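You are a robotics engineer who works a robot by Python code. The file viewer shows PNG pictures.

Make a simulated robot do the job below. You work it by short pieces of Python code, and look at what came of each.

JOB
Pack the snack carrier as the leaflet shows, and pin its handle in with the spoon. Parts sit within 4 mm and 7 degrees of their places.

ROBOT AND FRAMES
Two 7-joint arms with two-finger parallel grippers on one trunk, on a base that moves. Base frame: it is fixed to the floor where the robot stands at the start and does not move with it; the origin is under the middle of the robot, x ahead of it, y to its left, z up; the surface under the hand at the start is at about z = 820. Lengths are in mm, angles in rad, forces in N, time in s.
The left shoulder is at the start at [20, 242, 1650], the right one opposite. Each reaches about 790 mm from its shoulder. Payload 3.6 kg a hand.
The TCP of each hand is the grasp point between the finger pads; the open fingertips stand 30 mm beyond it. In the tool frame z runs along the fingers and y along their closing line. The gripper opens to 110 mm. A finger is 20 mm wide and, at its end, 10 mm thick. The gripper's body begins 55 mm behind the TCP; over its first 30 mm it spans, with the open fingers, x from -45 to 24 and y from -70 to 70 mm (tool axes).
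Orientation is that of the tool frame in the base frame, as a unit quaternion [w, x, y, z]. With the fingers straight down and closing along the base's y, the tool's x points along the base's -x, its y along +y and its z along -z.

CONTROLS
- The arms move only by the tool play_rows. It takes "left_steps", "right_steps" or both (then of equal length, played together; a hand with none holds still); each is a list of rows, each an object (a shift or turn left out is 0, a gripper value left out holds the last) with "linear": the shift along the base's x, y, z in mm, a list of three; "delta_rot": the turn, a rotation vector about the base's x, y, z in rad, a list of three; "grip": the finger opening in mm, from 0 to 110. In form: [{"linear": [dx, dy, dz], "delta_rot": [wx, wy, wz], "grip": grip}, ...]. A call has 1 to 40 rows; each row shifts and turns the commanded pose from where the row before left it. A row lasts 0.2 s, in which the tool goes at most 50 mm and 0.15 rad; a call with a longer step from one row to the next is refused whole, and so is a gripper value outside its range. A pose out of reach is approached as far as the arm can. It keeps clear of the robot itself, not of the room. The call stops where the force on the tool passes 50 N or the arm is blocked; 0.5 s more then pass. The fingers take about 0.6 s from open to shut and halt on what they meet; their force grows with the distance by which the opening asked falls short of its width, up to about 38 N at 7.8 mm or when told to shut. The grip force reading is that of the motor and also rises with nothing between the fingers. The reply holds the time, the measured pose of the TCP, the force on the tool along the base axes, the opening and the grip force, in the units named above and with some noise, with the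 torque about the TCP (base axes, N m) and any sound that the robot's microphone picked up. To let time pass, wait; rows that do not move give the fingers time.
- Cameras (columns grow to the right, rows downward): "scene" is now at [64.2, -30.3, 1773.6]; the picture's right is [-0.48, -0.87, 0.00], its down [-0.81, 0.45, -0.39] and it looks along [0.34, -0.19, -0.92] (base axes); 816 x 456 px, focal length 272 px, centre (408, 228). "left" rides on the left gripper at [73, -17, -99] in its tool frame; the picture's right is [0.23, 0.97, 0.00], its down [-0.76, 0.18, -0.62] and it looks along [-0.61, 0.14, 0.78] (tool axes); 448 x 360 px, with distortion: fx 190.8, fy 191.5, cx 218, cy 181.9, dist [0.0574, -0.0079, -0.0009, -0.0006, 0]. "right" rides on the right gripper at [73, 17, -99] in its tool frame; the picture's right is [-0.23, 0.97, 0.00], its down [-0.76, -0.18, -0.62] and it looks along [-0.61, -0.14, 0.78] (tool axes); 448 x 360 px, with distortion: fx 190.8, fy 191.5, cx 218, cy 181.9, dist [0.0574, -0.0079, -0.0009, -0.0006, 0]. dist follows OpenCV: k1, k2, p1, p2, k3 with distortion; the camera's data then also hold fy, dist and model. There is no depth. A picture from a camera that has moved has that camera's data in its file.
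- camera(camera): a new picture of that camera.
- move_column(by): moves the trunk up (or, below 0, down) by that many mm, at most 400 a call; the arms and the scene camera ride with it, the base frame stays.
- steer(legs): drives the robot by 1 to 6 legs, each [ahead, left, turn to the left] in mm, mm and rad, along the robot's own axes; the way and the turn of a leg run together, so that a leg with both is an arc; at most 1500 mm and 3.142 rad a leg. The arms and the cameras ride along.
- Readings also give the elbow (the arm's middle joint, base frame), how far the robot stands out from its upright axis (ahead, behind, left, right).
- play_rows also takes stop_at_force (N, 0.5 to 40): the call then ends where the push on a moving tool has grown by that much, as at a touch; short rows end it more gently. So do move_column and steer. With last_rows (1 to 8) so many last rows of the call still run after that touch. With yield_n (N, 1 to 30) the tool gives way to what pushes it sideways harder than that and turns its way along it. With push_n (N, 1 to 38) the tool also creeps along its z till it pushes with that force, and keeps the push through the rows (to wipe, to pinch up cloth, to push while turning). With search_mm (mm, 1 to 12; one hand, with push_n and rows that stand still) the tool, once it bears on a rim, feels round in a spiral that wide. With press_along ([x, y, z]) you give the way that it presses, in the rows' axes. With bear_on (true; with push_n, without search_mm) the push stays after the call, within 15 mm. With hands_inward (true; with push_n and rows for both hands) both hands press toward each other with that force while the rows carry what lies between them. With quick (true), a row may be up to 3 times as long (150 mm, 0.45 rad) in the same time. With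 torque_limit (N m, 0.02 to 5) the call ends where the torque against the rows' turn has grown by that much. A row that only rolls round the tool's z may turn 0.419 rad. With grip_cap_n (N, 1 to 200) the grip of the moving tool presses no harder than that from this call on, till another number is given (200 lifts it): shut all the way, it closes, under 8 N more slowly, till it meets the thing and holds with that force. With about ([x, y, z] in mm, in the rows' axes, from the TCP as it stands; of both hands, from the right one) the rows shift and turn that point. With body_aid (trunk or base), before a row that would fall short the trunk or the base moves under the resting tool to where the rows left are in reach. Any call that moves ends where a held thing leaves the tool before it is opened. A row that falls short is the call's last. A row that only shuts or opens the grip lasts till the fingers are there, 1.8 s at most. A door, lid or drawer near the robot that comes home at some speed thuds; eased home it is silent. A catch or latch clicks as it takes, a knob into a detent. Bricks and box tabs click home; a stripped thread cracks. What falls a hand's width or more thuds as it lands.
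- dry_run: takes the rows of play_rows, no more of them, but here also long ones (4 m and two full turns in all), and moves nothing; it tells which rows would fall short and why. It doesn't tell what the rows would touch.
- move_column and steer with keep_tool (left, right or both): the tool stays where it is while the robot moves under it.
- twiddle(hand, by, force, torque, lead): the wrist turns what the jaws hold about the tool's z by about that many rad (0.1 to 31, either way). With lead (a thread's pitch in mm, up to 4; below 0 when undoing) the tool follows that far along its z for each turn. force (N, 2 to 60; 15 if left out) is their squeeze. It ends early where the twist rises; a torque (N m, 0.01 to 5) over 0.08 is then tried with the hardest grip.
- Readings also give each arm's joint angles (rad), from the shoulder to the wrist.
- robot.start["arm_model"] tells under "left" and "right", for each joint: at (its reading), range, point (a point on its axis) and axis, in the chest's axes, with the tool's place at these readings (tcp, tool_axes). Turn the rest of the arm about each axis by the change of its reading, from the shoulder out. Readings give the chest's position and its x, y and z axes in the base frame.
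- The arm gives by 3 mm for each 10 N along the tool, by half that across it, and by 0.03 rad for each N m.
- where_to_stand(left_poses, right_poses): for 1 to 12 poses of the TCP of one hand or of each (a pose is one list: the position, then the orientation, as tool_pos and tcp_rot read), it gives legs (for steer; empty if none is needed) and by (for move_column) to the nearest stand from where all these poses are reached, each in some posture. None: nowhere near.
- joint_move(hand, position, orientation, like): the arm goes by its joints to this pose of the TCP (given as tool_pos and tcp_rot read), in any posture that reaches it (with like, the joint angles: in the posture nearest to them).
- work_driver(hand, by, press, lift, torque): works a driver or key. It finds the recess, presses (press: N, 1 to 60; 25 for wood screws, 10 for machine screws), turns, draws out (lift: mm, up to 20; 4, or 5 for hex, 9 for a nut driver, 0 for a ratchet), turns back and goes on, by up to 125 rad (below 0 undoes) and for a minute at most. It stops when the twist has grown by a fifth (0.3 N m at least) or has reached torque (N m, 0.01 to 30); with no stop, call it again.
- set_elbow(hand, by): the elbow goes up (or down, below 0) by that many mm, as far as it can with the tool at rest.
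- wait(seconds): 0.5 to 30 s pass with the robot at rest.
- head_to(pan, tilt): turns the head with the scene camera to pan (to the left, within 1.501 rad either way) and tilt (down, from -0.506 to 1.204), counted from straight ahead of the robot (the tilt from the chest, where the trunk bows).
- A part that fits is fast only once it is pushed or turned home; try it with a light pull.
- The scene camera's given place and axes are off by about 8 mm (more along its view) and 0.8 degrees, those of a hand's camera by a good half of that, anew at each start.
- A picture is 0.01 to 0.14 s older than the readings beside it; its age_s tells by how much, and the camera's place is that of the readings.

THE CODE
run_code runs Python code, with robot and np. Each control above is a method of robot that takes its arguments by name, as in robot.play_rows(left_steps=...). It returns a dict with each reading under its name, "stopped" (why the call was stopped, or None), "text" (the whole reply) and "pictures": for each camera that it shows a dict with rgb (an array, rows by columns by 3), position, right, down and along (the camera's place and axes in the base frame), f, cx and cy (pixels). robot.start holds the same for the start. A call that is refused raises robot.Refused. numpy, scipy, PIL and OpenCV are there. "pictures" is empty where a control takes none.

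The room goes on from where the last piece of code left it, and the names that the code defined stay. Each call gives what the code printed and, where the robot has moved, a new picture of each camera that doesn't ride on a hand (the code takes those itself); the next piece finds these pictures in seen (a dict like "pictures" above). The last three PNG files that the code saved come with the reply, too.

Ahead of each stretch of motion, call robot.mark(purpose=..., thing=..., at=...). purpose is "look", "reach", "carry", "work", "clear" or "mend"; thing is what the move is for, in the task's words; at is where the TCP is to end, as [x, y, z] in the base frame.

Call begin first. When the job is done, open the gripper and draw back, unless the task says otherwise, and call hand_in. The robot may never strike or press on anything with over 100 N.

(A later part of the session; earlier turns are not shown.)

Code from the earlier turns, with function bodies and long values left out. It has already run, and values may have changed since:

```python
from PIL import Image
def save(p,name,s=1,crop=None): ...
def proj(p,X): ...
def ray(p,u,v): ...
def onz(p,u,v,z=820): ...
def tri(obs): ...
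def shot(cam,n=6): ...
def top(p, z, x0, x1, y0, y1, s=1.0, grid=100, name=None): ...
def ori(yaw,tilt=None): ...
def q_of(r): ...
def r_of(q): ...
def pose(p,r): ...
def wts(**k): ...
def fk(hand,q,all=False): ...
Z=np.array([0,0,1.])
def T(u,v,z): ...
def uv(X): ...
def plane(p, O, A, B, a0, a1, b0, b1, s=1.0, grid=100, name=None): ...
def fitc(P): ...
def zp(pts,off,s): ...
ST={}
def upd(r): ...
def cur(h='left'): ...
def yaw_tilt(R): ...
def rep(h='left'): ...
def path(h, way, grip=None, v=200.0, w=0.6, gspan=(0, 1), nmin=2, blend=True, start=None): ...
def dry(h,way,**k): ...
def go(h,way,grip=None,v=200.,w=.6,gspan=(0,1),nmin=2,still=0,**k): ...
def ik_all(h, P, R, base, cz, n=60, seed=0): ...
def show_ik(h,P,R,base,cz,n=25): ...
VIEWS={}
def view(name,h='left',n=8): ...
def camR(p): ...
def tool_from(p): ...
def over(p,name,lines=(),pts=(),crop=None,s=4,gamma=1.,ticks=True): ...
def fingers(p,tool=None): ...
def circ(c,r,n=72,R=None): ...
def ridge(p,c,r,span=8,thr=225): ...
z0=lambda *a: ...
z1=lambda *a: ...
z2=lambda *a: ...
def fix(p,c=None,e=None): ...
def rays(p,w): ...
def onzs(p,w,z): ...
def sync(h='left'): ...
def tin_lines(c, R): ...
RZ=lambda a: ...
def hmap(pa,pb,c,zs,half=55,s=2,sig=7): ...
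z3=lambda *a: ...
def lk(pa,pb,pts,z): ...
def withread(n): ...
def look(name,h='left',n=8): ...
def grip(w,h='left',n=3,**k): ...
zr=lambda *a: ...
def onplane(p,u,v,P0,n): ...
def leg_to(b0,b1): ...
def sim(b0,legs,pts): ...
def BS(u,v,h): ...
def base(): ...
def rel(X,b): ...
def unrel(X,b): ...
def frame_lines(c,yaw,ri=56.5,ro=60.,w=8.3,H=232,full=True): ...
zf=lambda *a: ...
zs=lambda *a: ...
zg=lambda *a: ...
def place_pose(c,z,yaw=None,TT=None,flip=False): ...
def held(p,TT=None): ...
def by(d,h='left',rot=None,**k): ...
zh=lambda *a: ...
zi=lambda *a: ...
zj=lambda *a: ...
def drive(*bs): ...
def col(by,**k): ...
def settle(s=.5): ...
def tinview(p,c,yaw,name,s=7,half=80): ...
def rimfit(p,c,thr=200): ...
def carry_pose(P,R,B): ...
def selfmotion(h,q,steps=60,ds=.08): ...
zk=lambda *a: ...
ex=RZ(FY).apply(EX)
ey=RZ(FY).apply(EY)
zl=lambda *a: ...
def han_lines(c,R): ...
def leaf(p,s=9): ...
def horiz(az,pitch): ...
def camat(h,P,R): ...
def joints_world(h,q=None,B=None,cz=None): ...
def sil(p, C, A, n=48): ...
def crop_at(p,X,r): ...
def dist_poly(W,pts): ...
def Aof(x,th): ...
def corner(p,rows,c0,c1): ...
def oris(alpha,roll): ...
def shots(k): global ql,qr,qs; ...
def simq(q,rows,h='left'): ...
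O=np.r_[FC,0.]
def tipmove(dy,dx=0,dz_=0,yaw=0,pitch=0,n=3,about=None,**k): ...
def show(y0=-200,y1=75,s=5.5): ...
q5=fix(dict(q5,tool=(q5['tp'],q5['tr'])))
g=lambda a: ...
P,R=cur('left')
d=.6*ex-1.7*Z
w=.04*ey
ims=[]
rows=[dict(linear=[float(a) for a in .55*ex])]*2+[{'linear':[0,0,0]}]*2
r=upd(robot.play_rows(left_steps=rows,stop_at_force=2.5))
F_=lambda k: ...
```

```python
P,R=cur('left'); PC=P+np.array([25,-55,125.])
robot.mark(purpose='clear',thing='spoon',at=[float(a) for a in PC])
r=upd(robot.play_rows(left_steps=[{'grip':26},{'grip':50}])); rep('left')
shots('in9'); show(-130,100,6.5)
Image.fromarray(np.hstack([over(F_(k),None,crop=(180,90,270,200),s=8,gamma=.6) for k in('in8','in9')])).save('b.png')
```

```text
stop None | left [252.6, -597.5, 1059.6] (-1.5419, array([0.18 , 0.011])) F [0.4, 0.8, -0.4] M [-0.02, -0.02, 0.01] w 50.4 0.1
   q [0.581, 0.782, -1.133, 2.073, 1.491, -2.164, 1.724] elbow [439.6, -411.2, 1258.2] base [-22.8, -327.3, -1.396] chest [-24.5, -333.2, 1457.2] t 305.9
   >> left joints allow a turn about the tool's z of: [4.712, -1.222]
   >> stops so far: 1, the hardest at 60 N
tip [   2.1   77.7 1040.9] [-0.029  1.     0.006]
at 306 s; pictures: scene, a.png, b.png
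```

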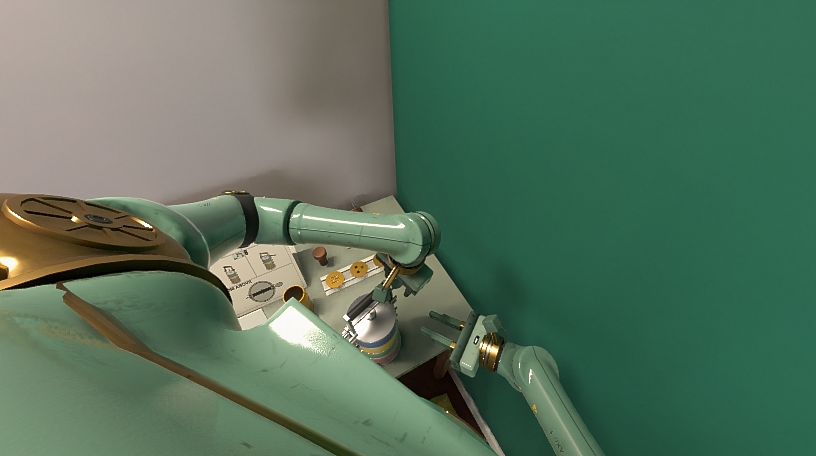

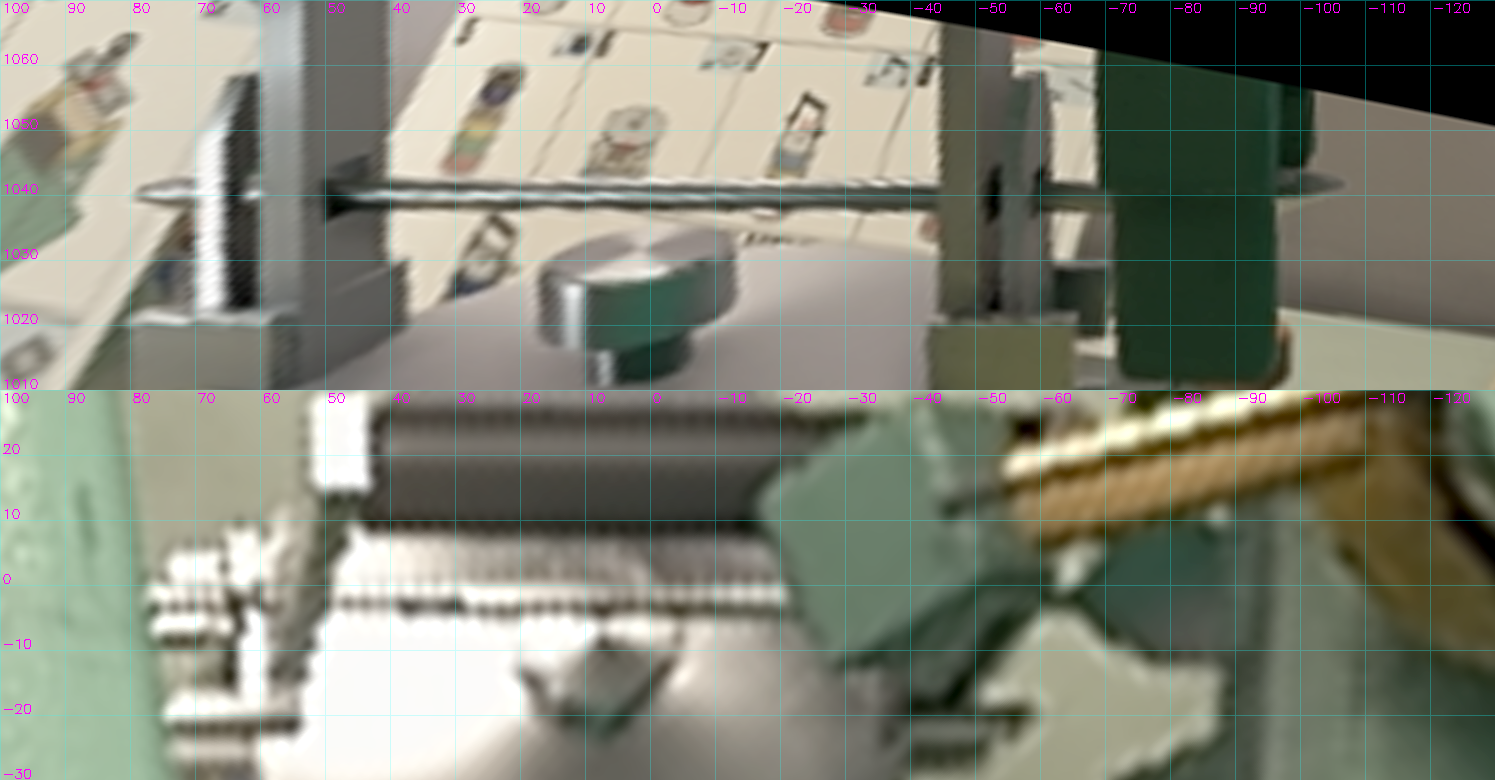

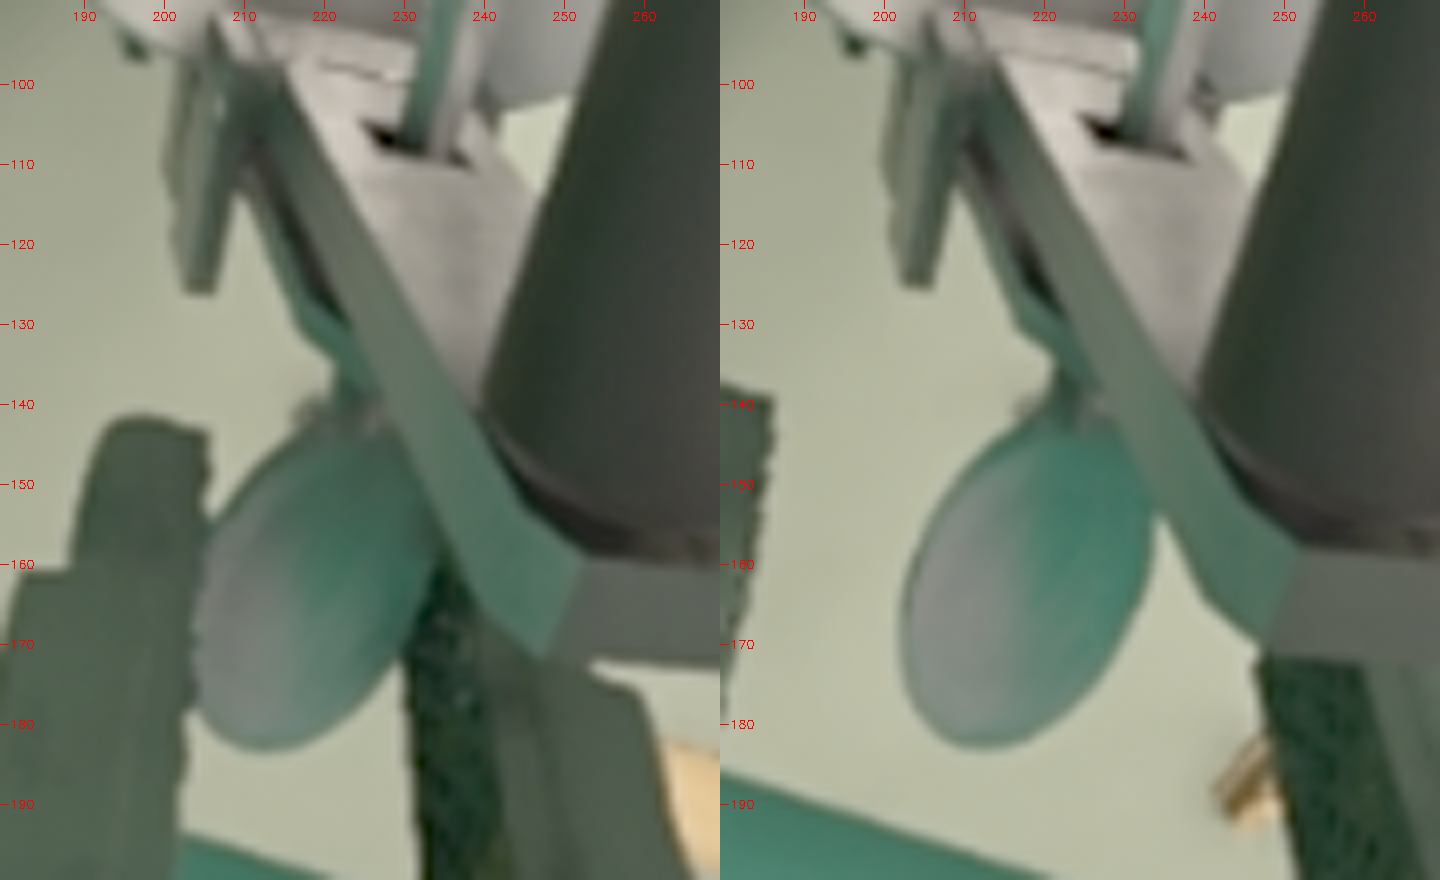

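```python
P,R=cur('left')
robot.mark(purpose='clear',thing='spoon',at=[float(a) for a in P+[0,0,170]])
r=col(170); rep('right')
shots('fin')
over(ql,'a.png',s=3,gamma=.8,ticks=False)
over(qr,'b.png',crop=(130,100,310,230),s=8,gamma=.75)
over(qs,'c.png',crop=(300,220,480,390),s=7,gamma=.8)
```

```text
stop None | left [252.2, -596.9, 1229.6] (-1.5419, array([0.177, 0.011])) F [-0.2, 0.7, 0.1] M [0.0, -0.02, 0.03] w 50.4 0.0
   q [0.771, 0.822, -1.37, 2.061, 1.492, -1.997, 1.733] elbow [452.7, -437.3, 1458.9] base [-22.8, -327.3, -1.396] chest [-24.6, -329.1, 1628.6] t 308.6
   >> stops so far: 1, the hardest at 60 N
stop None | right [131.8, -595.9, 1169.3] (-2.8802, array([0.939, 0.238])) F [0.0, -0.4, -0.6] M [0.02, 0.0, 0.01] w 30.4 0.0
   q [0.241, 0.138, -0.913, 1.22, 2.04, -0.946, 1.646] elbow [-262.7, -483.9, 1328.8] base [-22.8, -327.3, -1.396] chest [-24.6, -329.1, 1628.6] t 308.6
   >> stops so far: 1, the hardest at 60 N
at 309 s; pictures: scene, a.png, b.png, c.png
```

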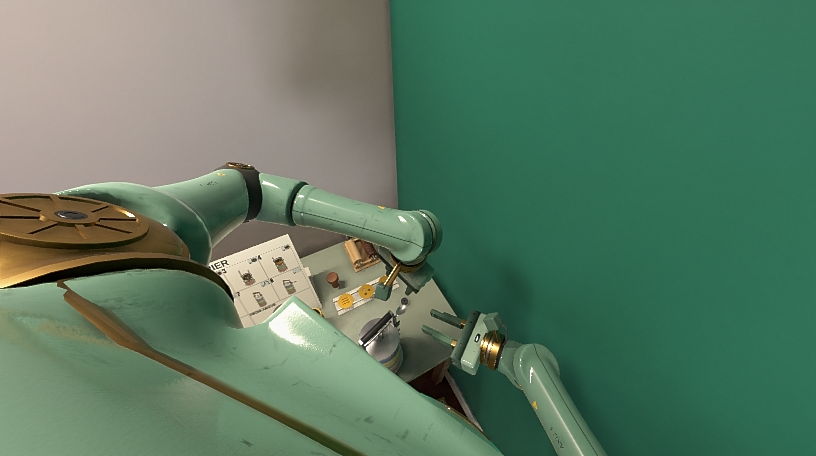

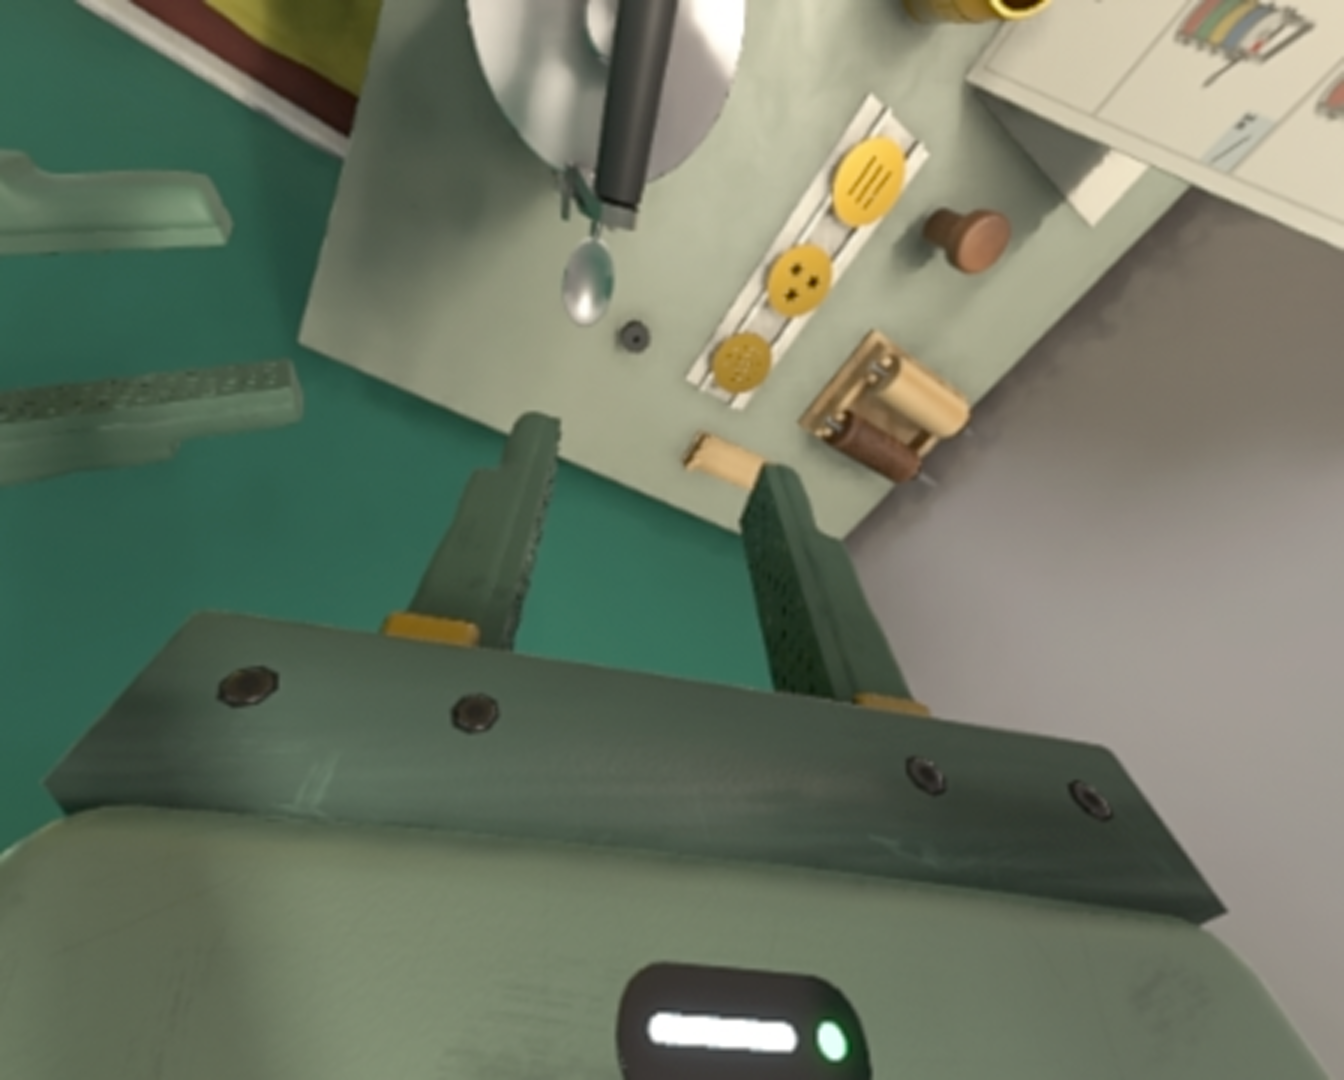

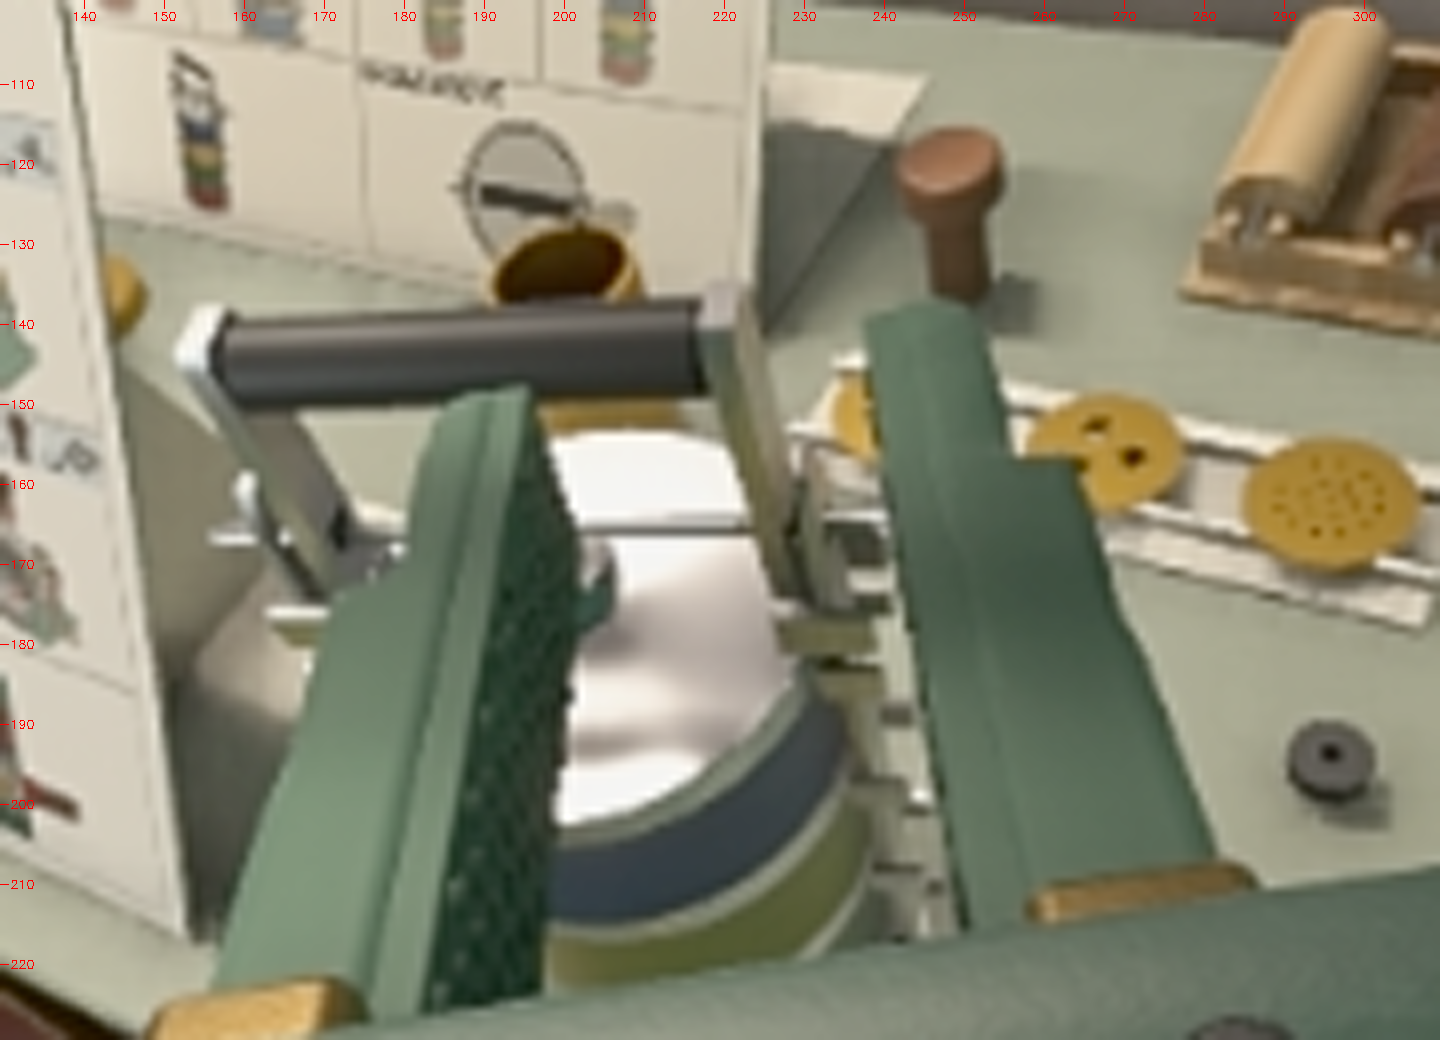

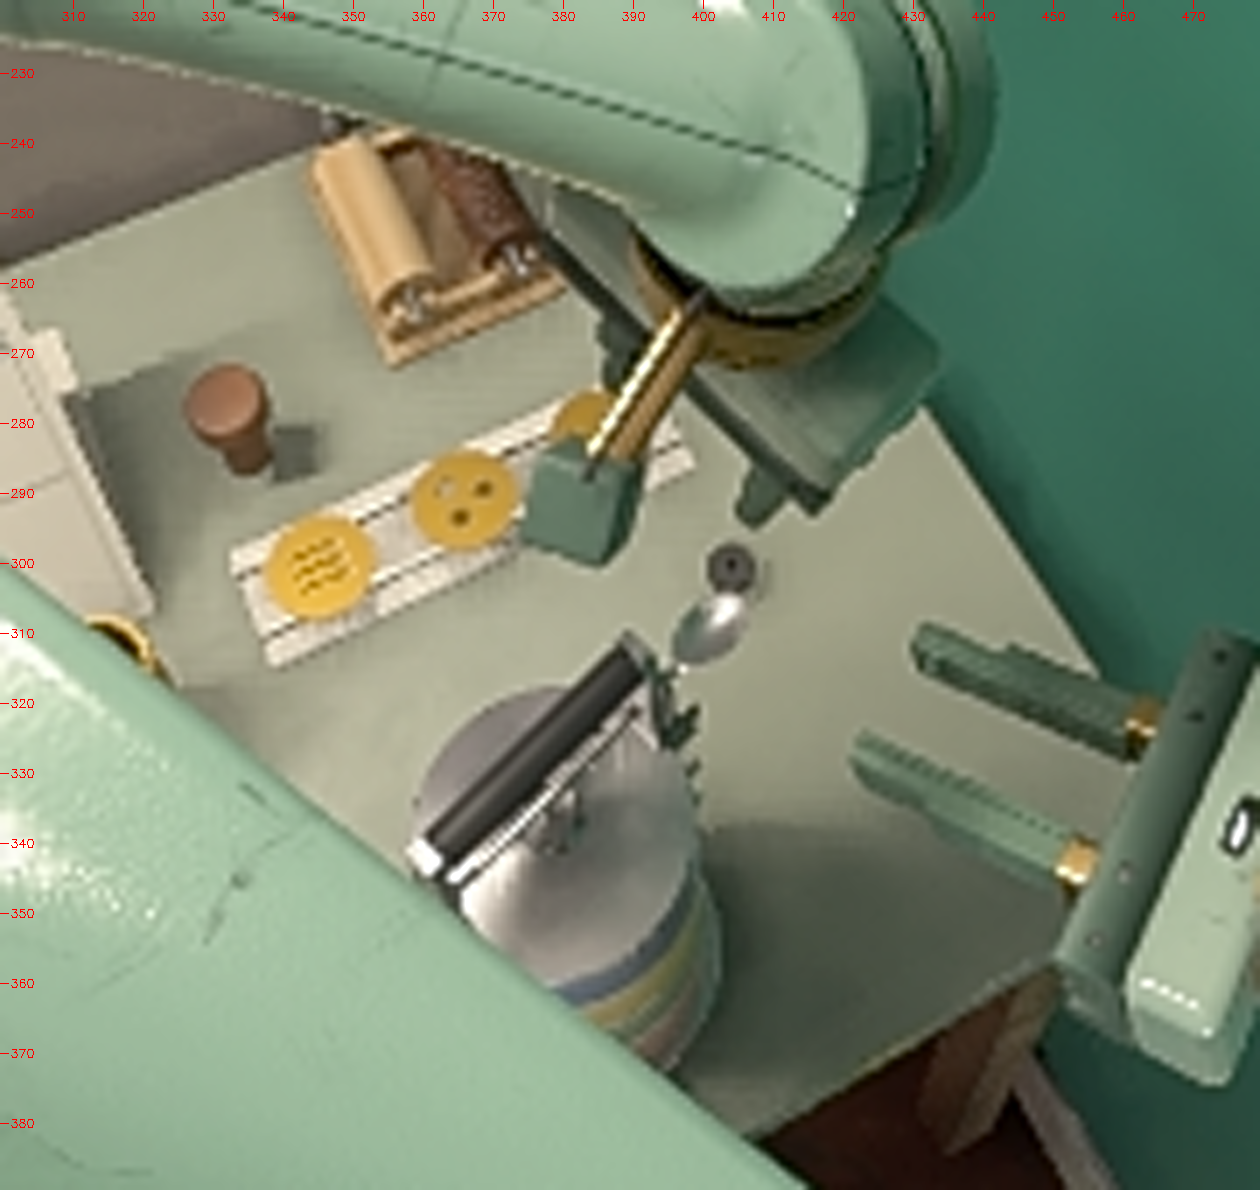

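```python
ims=[plane(ql,O+[0,0,z],ex,ey,-30,30,-120,10,8,10) for z in(1040.5,1095)]+[plane(qs,O+[0,0,1040.5],ex,ey,-30,30,-120,10,8,10)]
Image.fromarray(g(np.vstack(ims))).save('a.png')
Image.fromarray(g(np.vstack([plane(F_(k),O,Z,ey,1034,1050,-115,-88,24,0) for k in('in6r','in8r','in9r')]))).save('b.png')
print(ST['stops so far'])
```

```text
1, the hardest at 60 N
at 309 s; pictures: a.png, b.png
```

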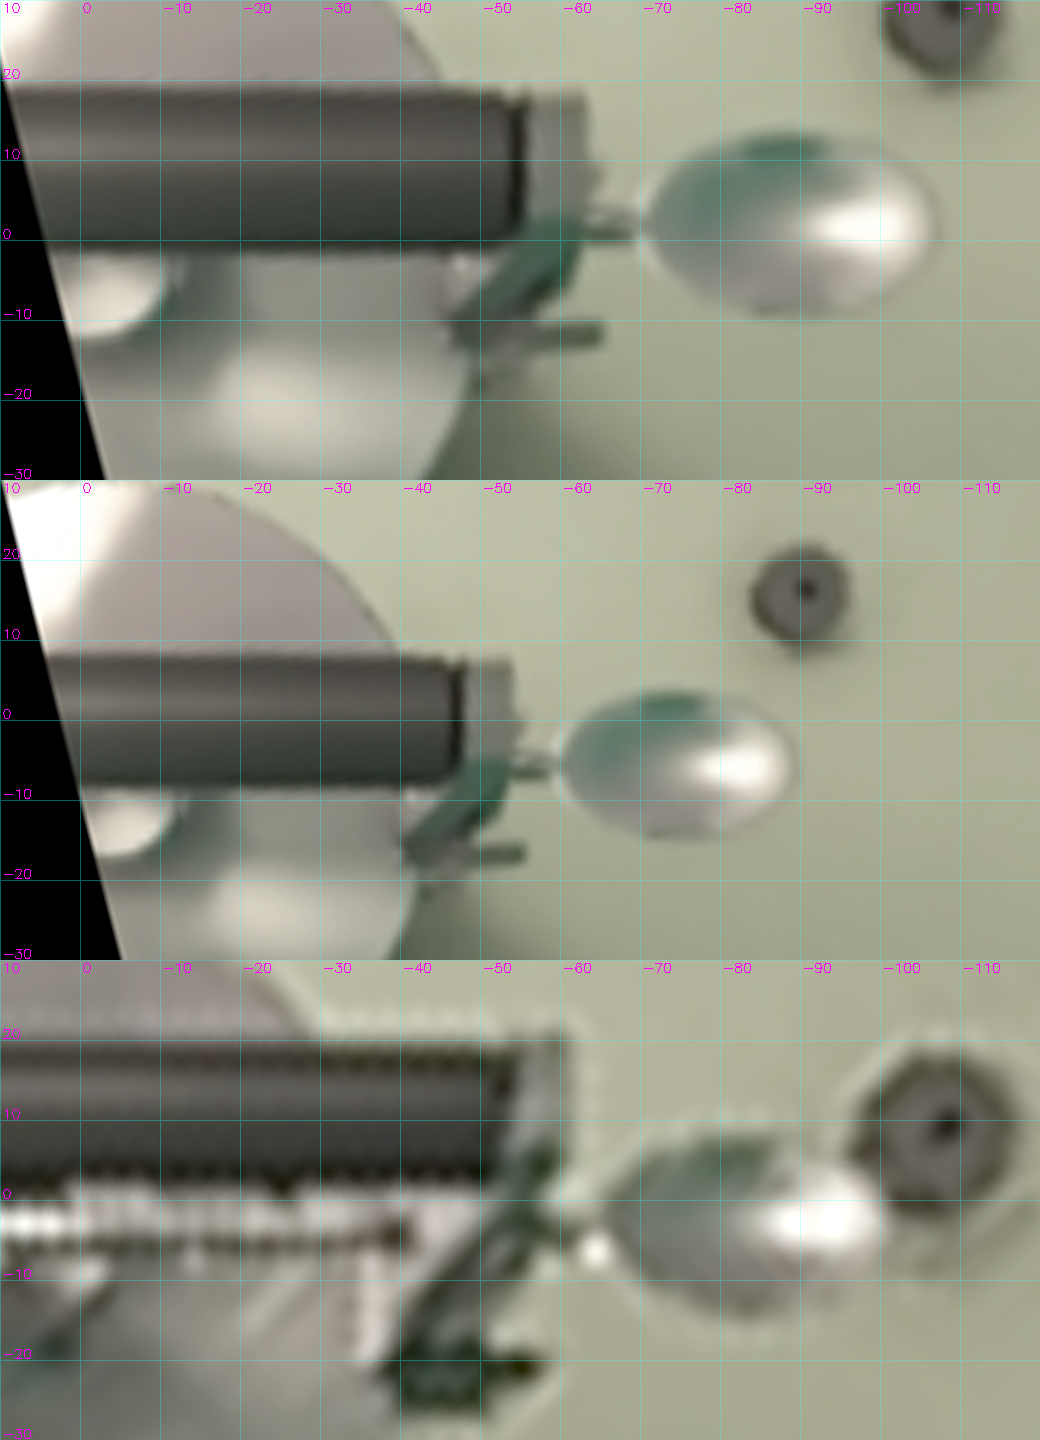

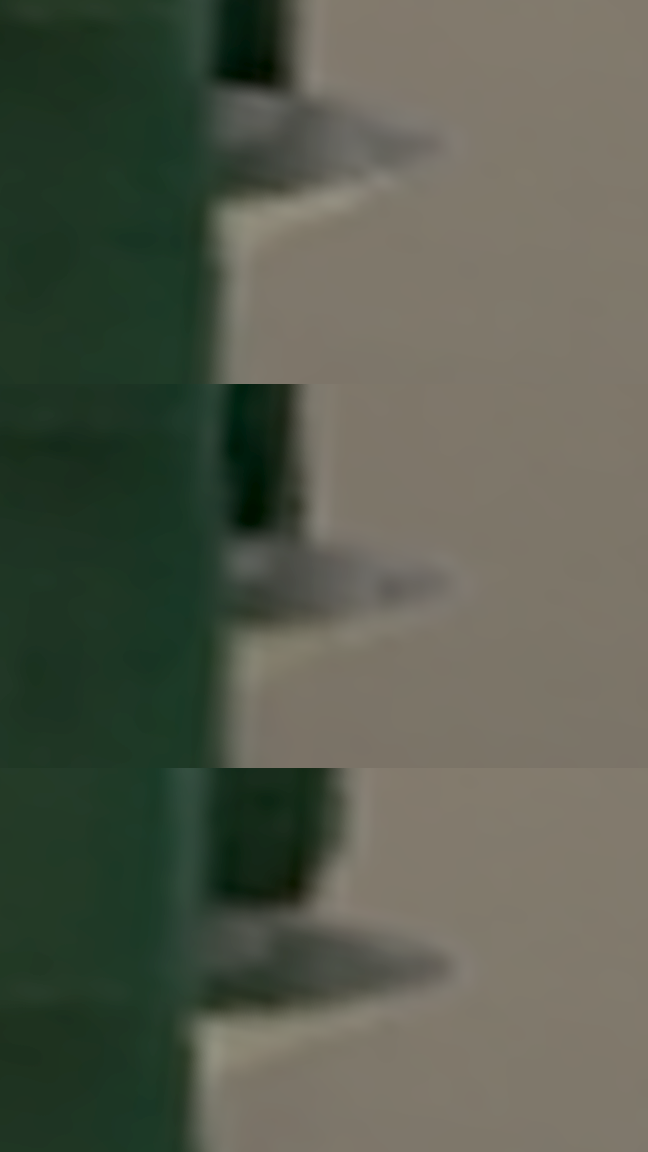

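Request:
hand_in()

```text
Handed in.
```

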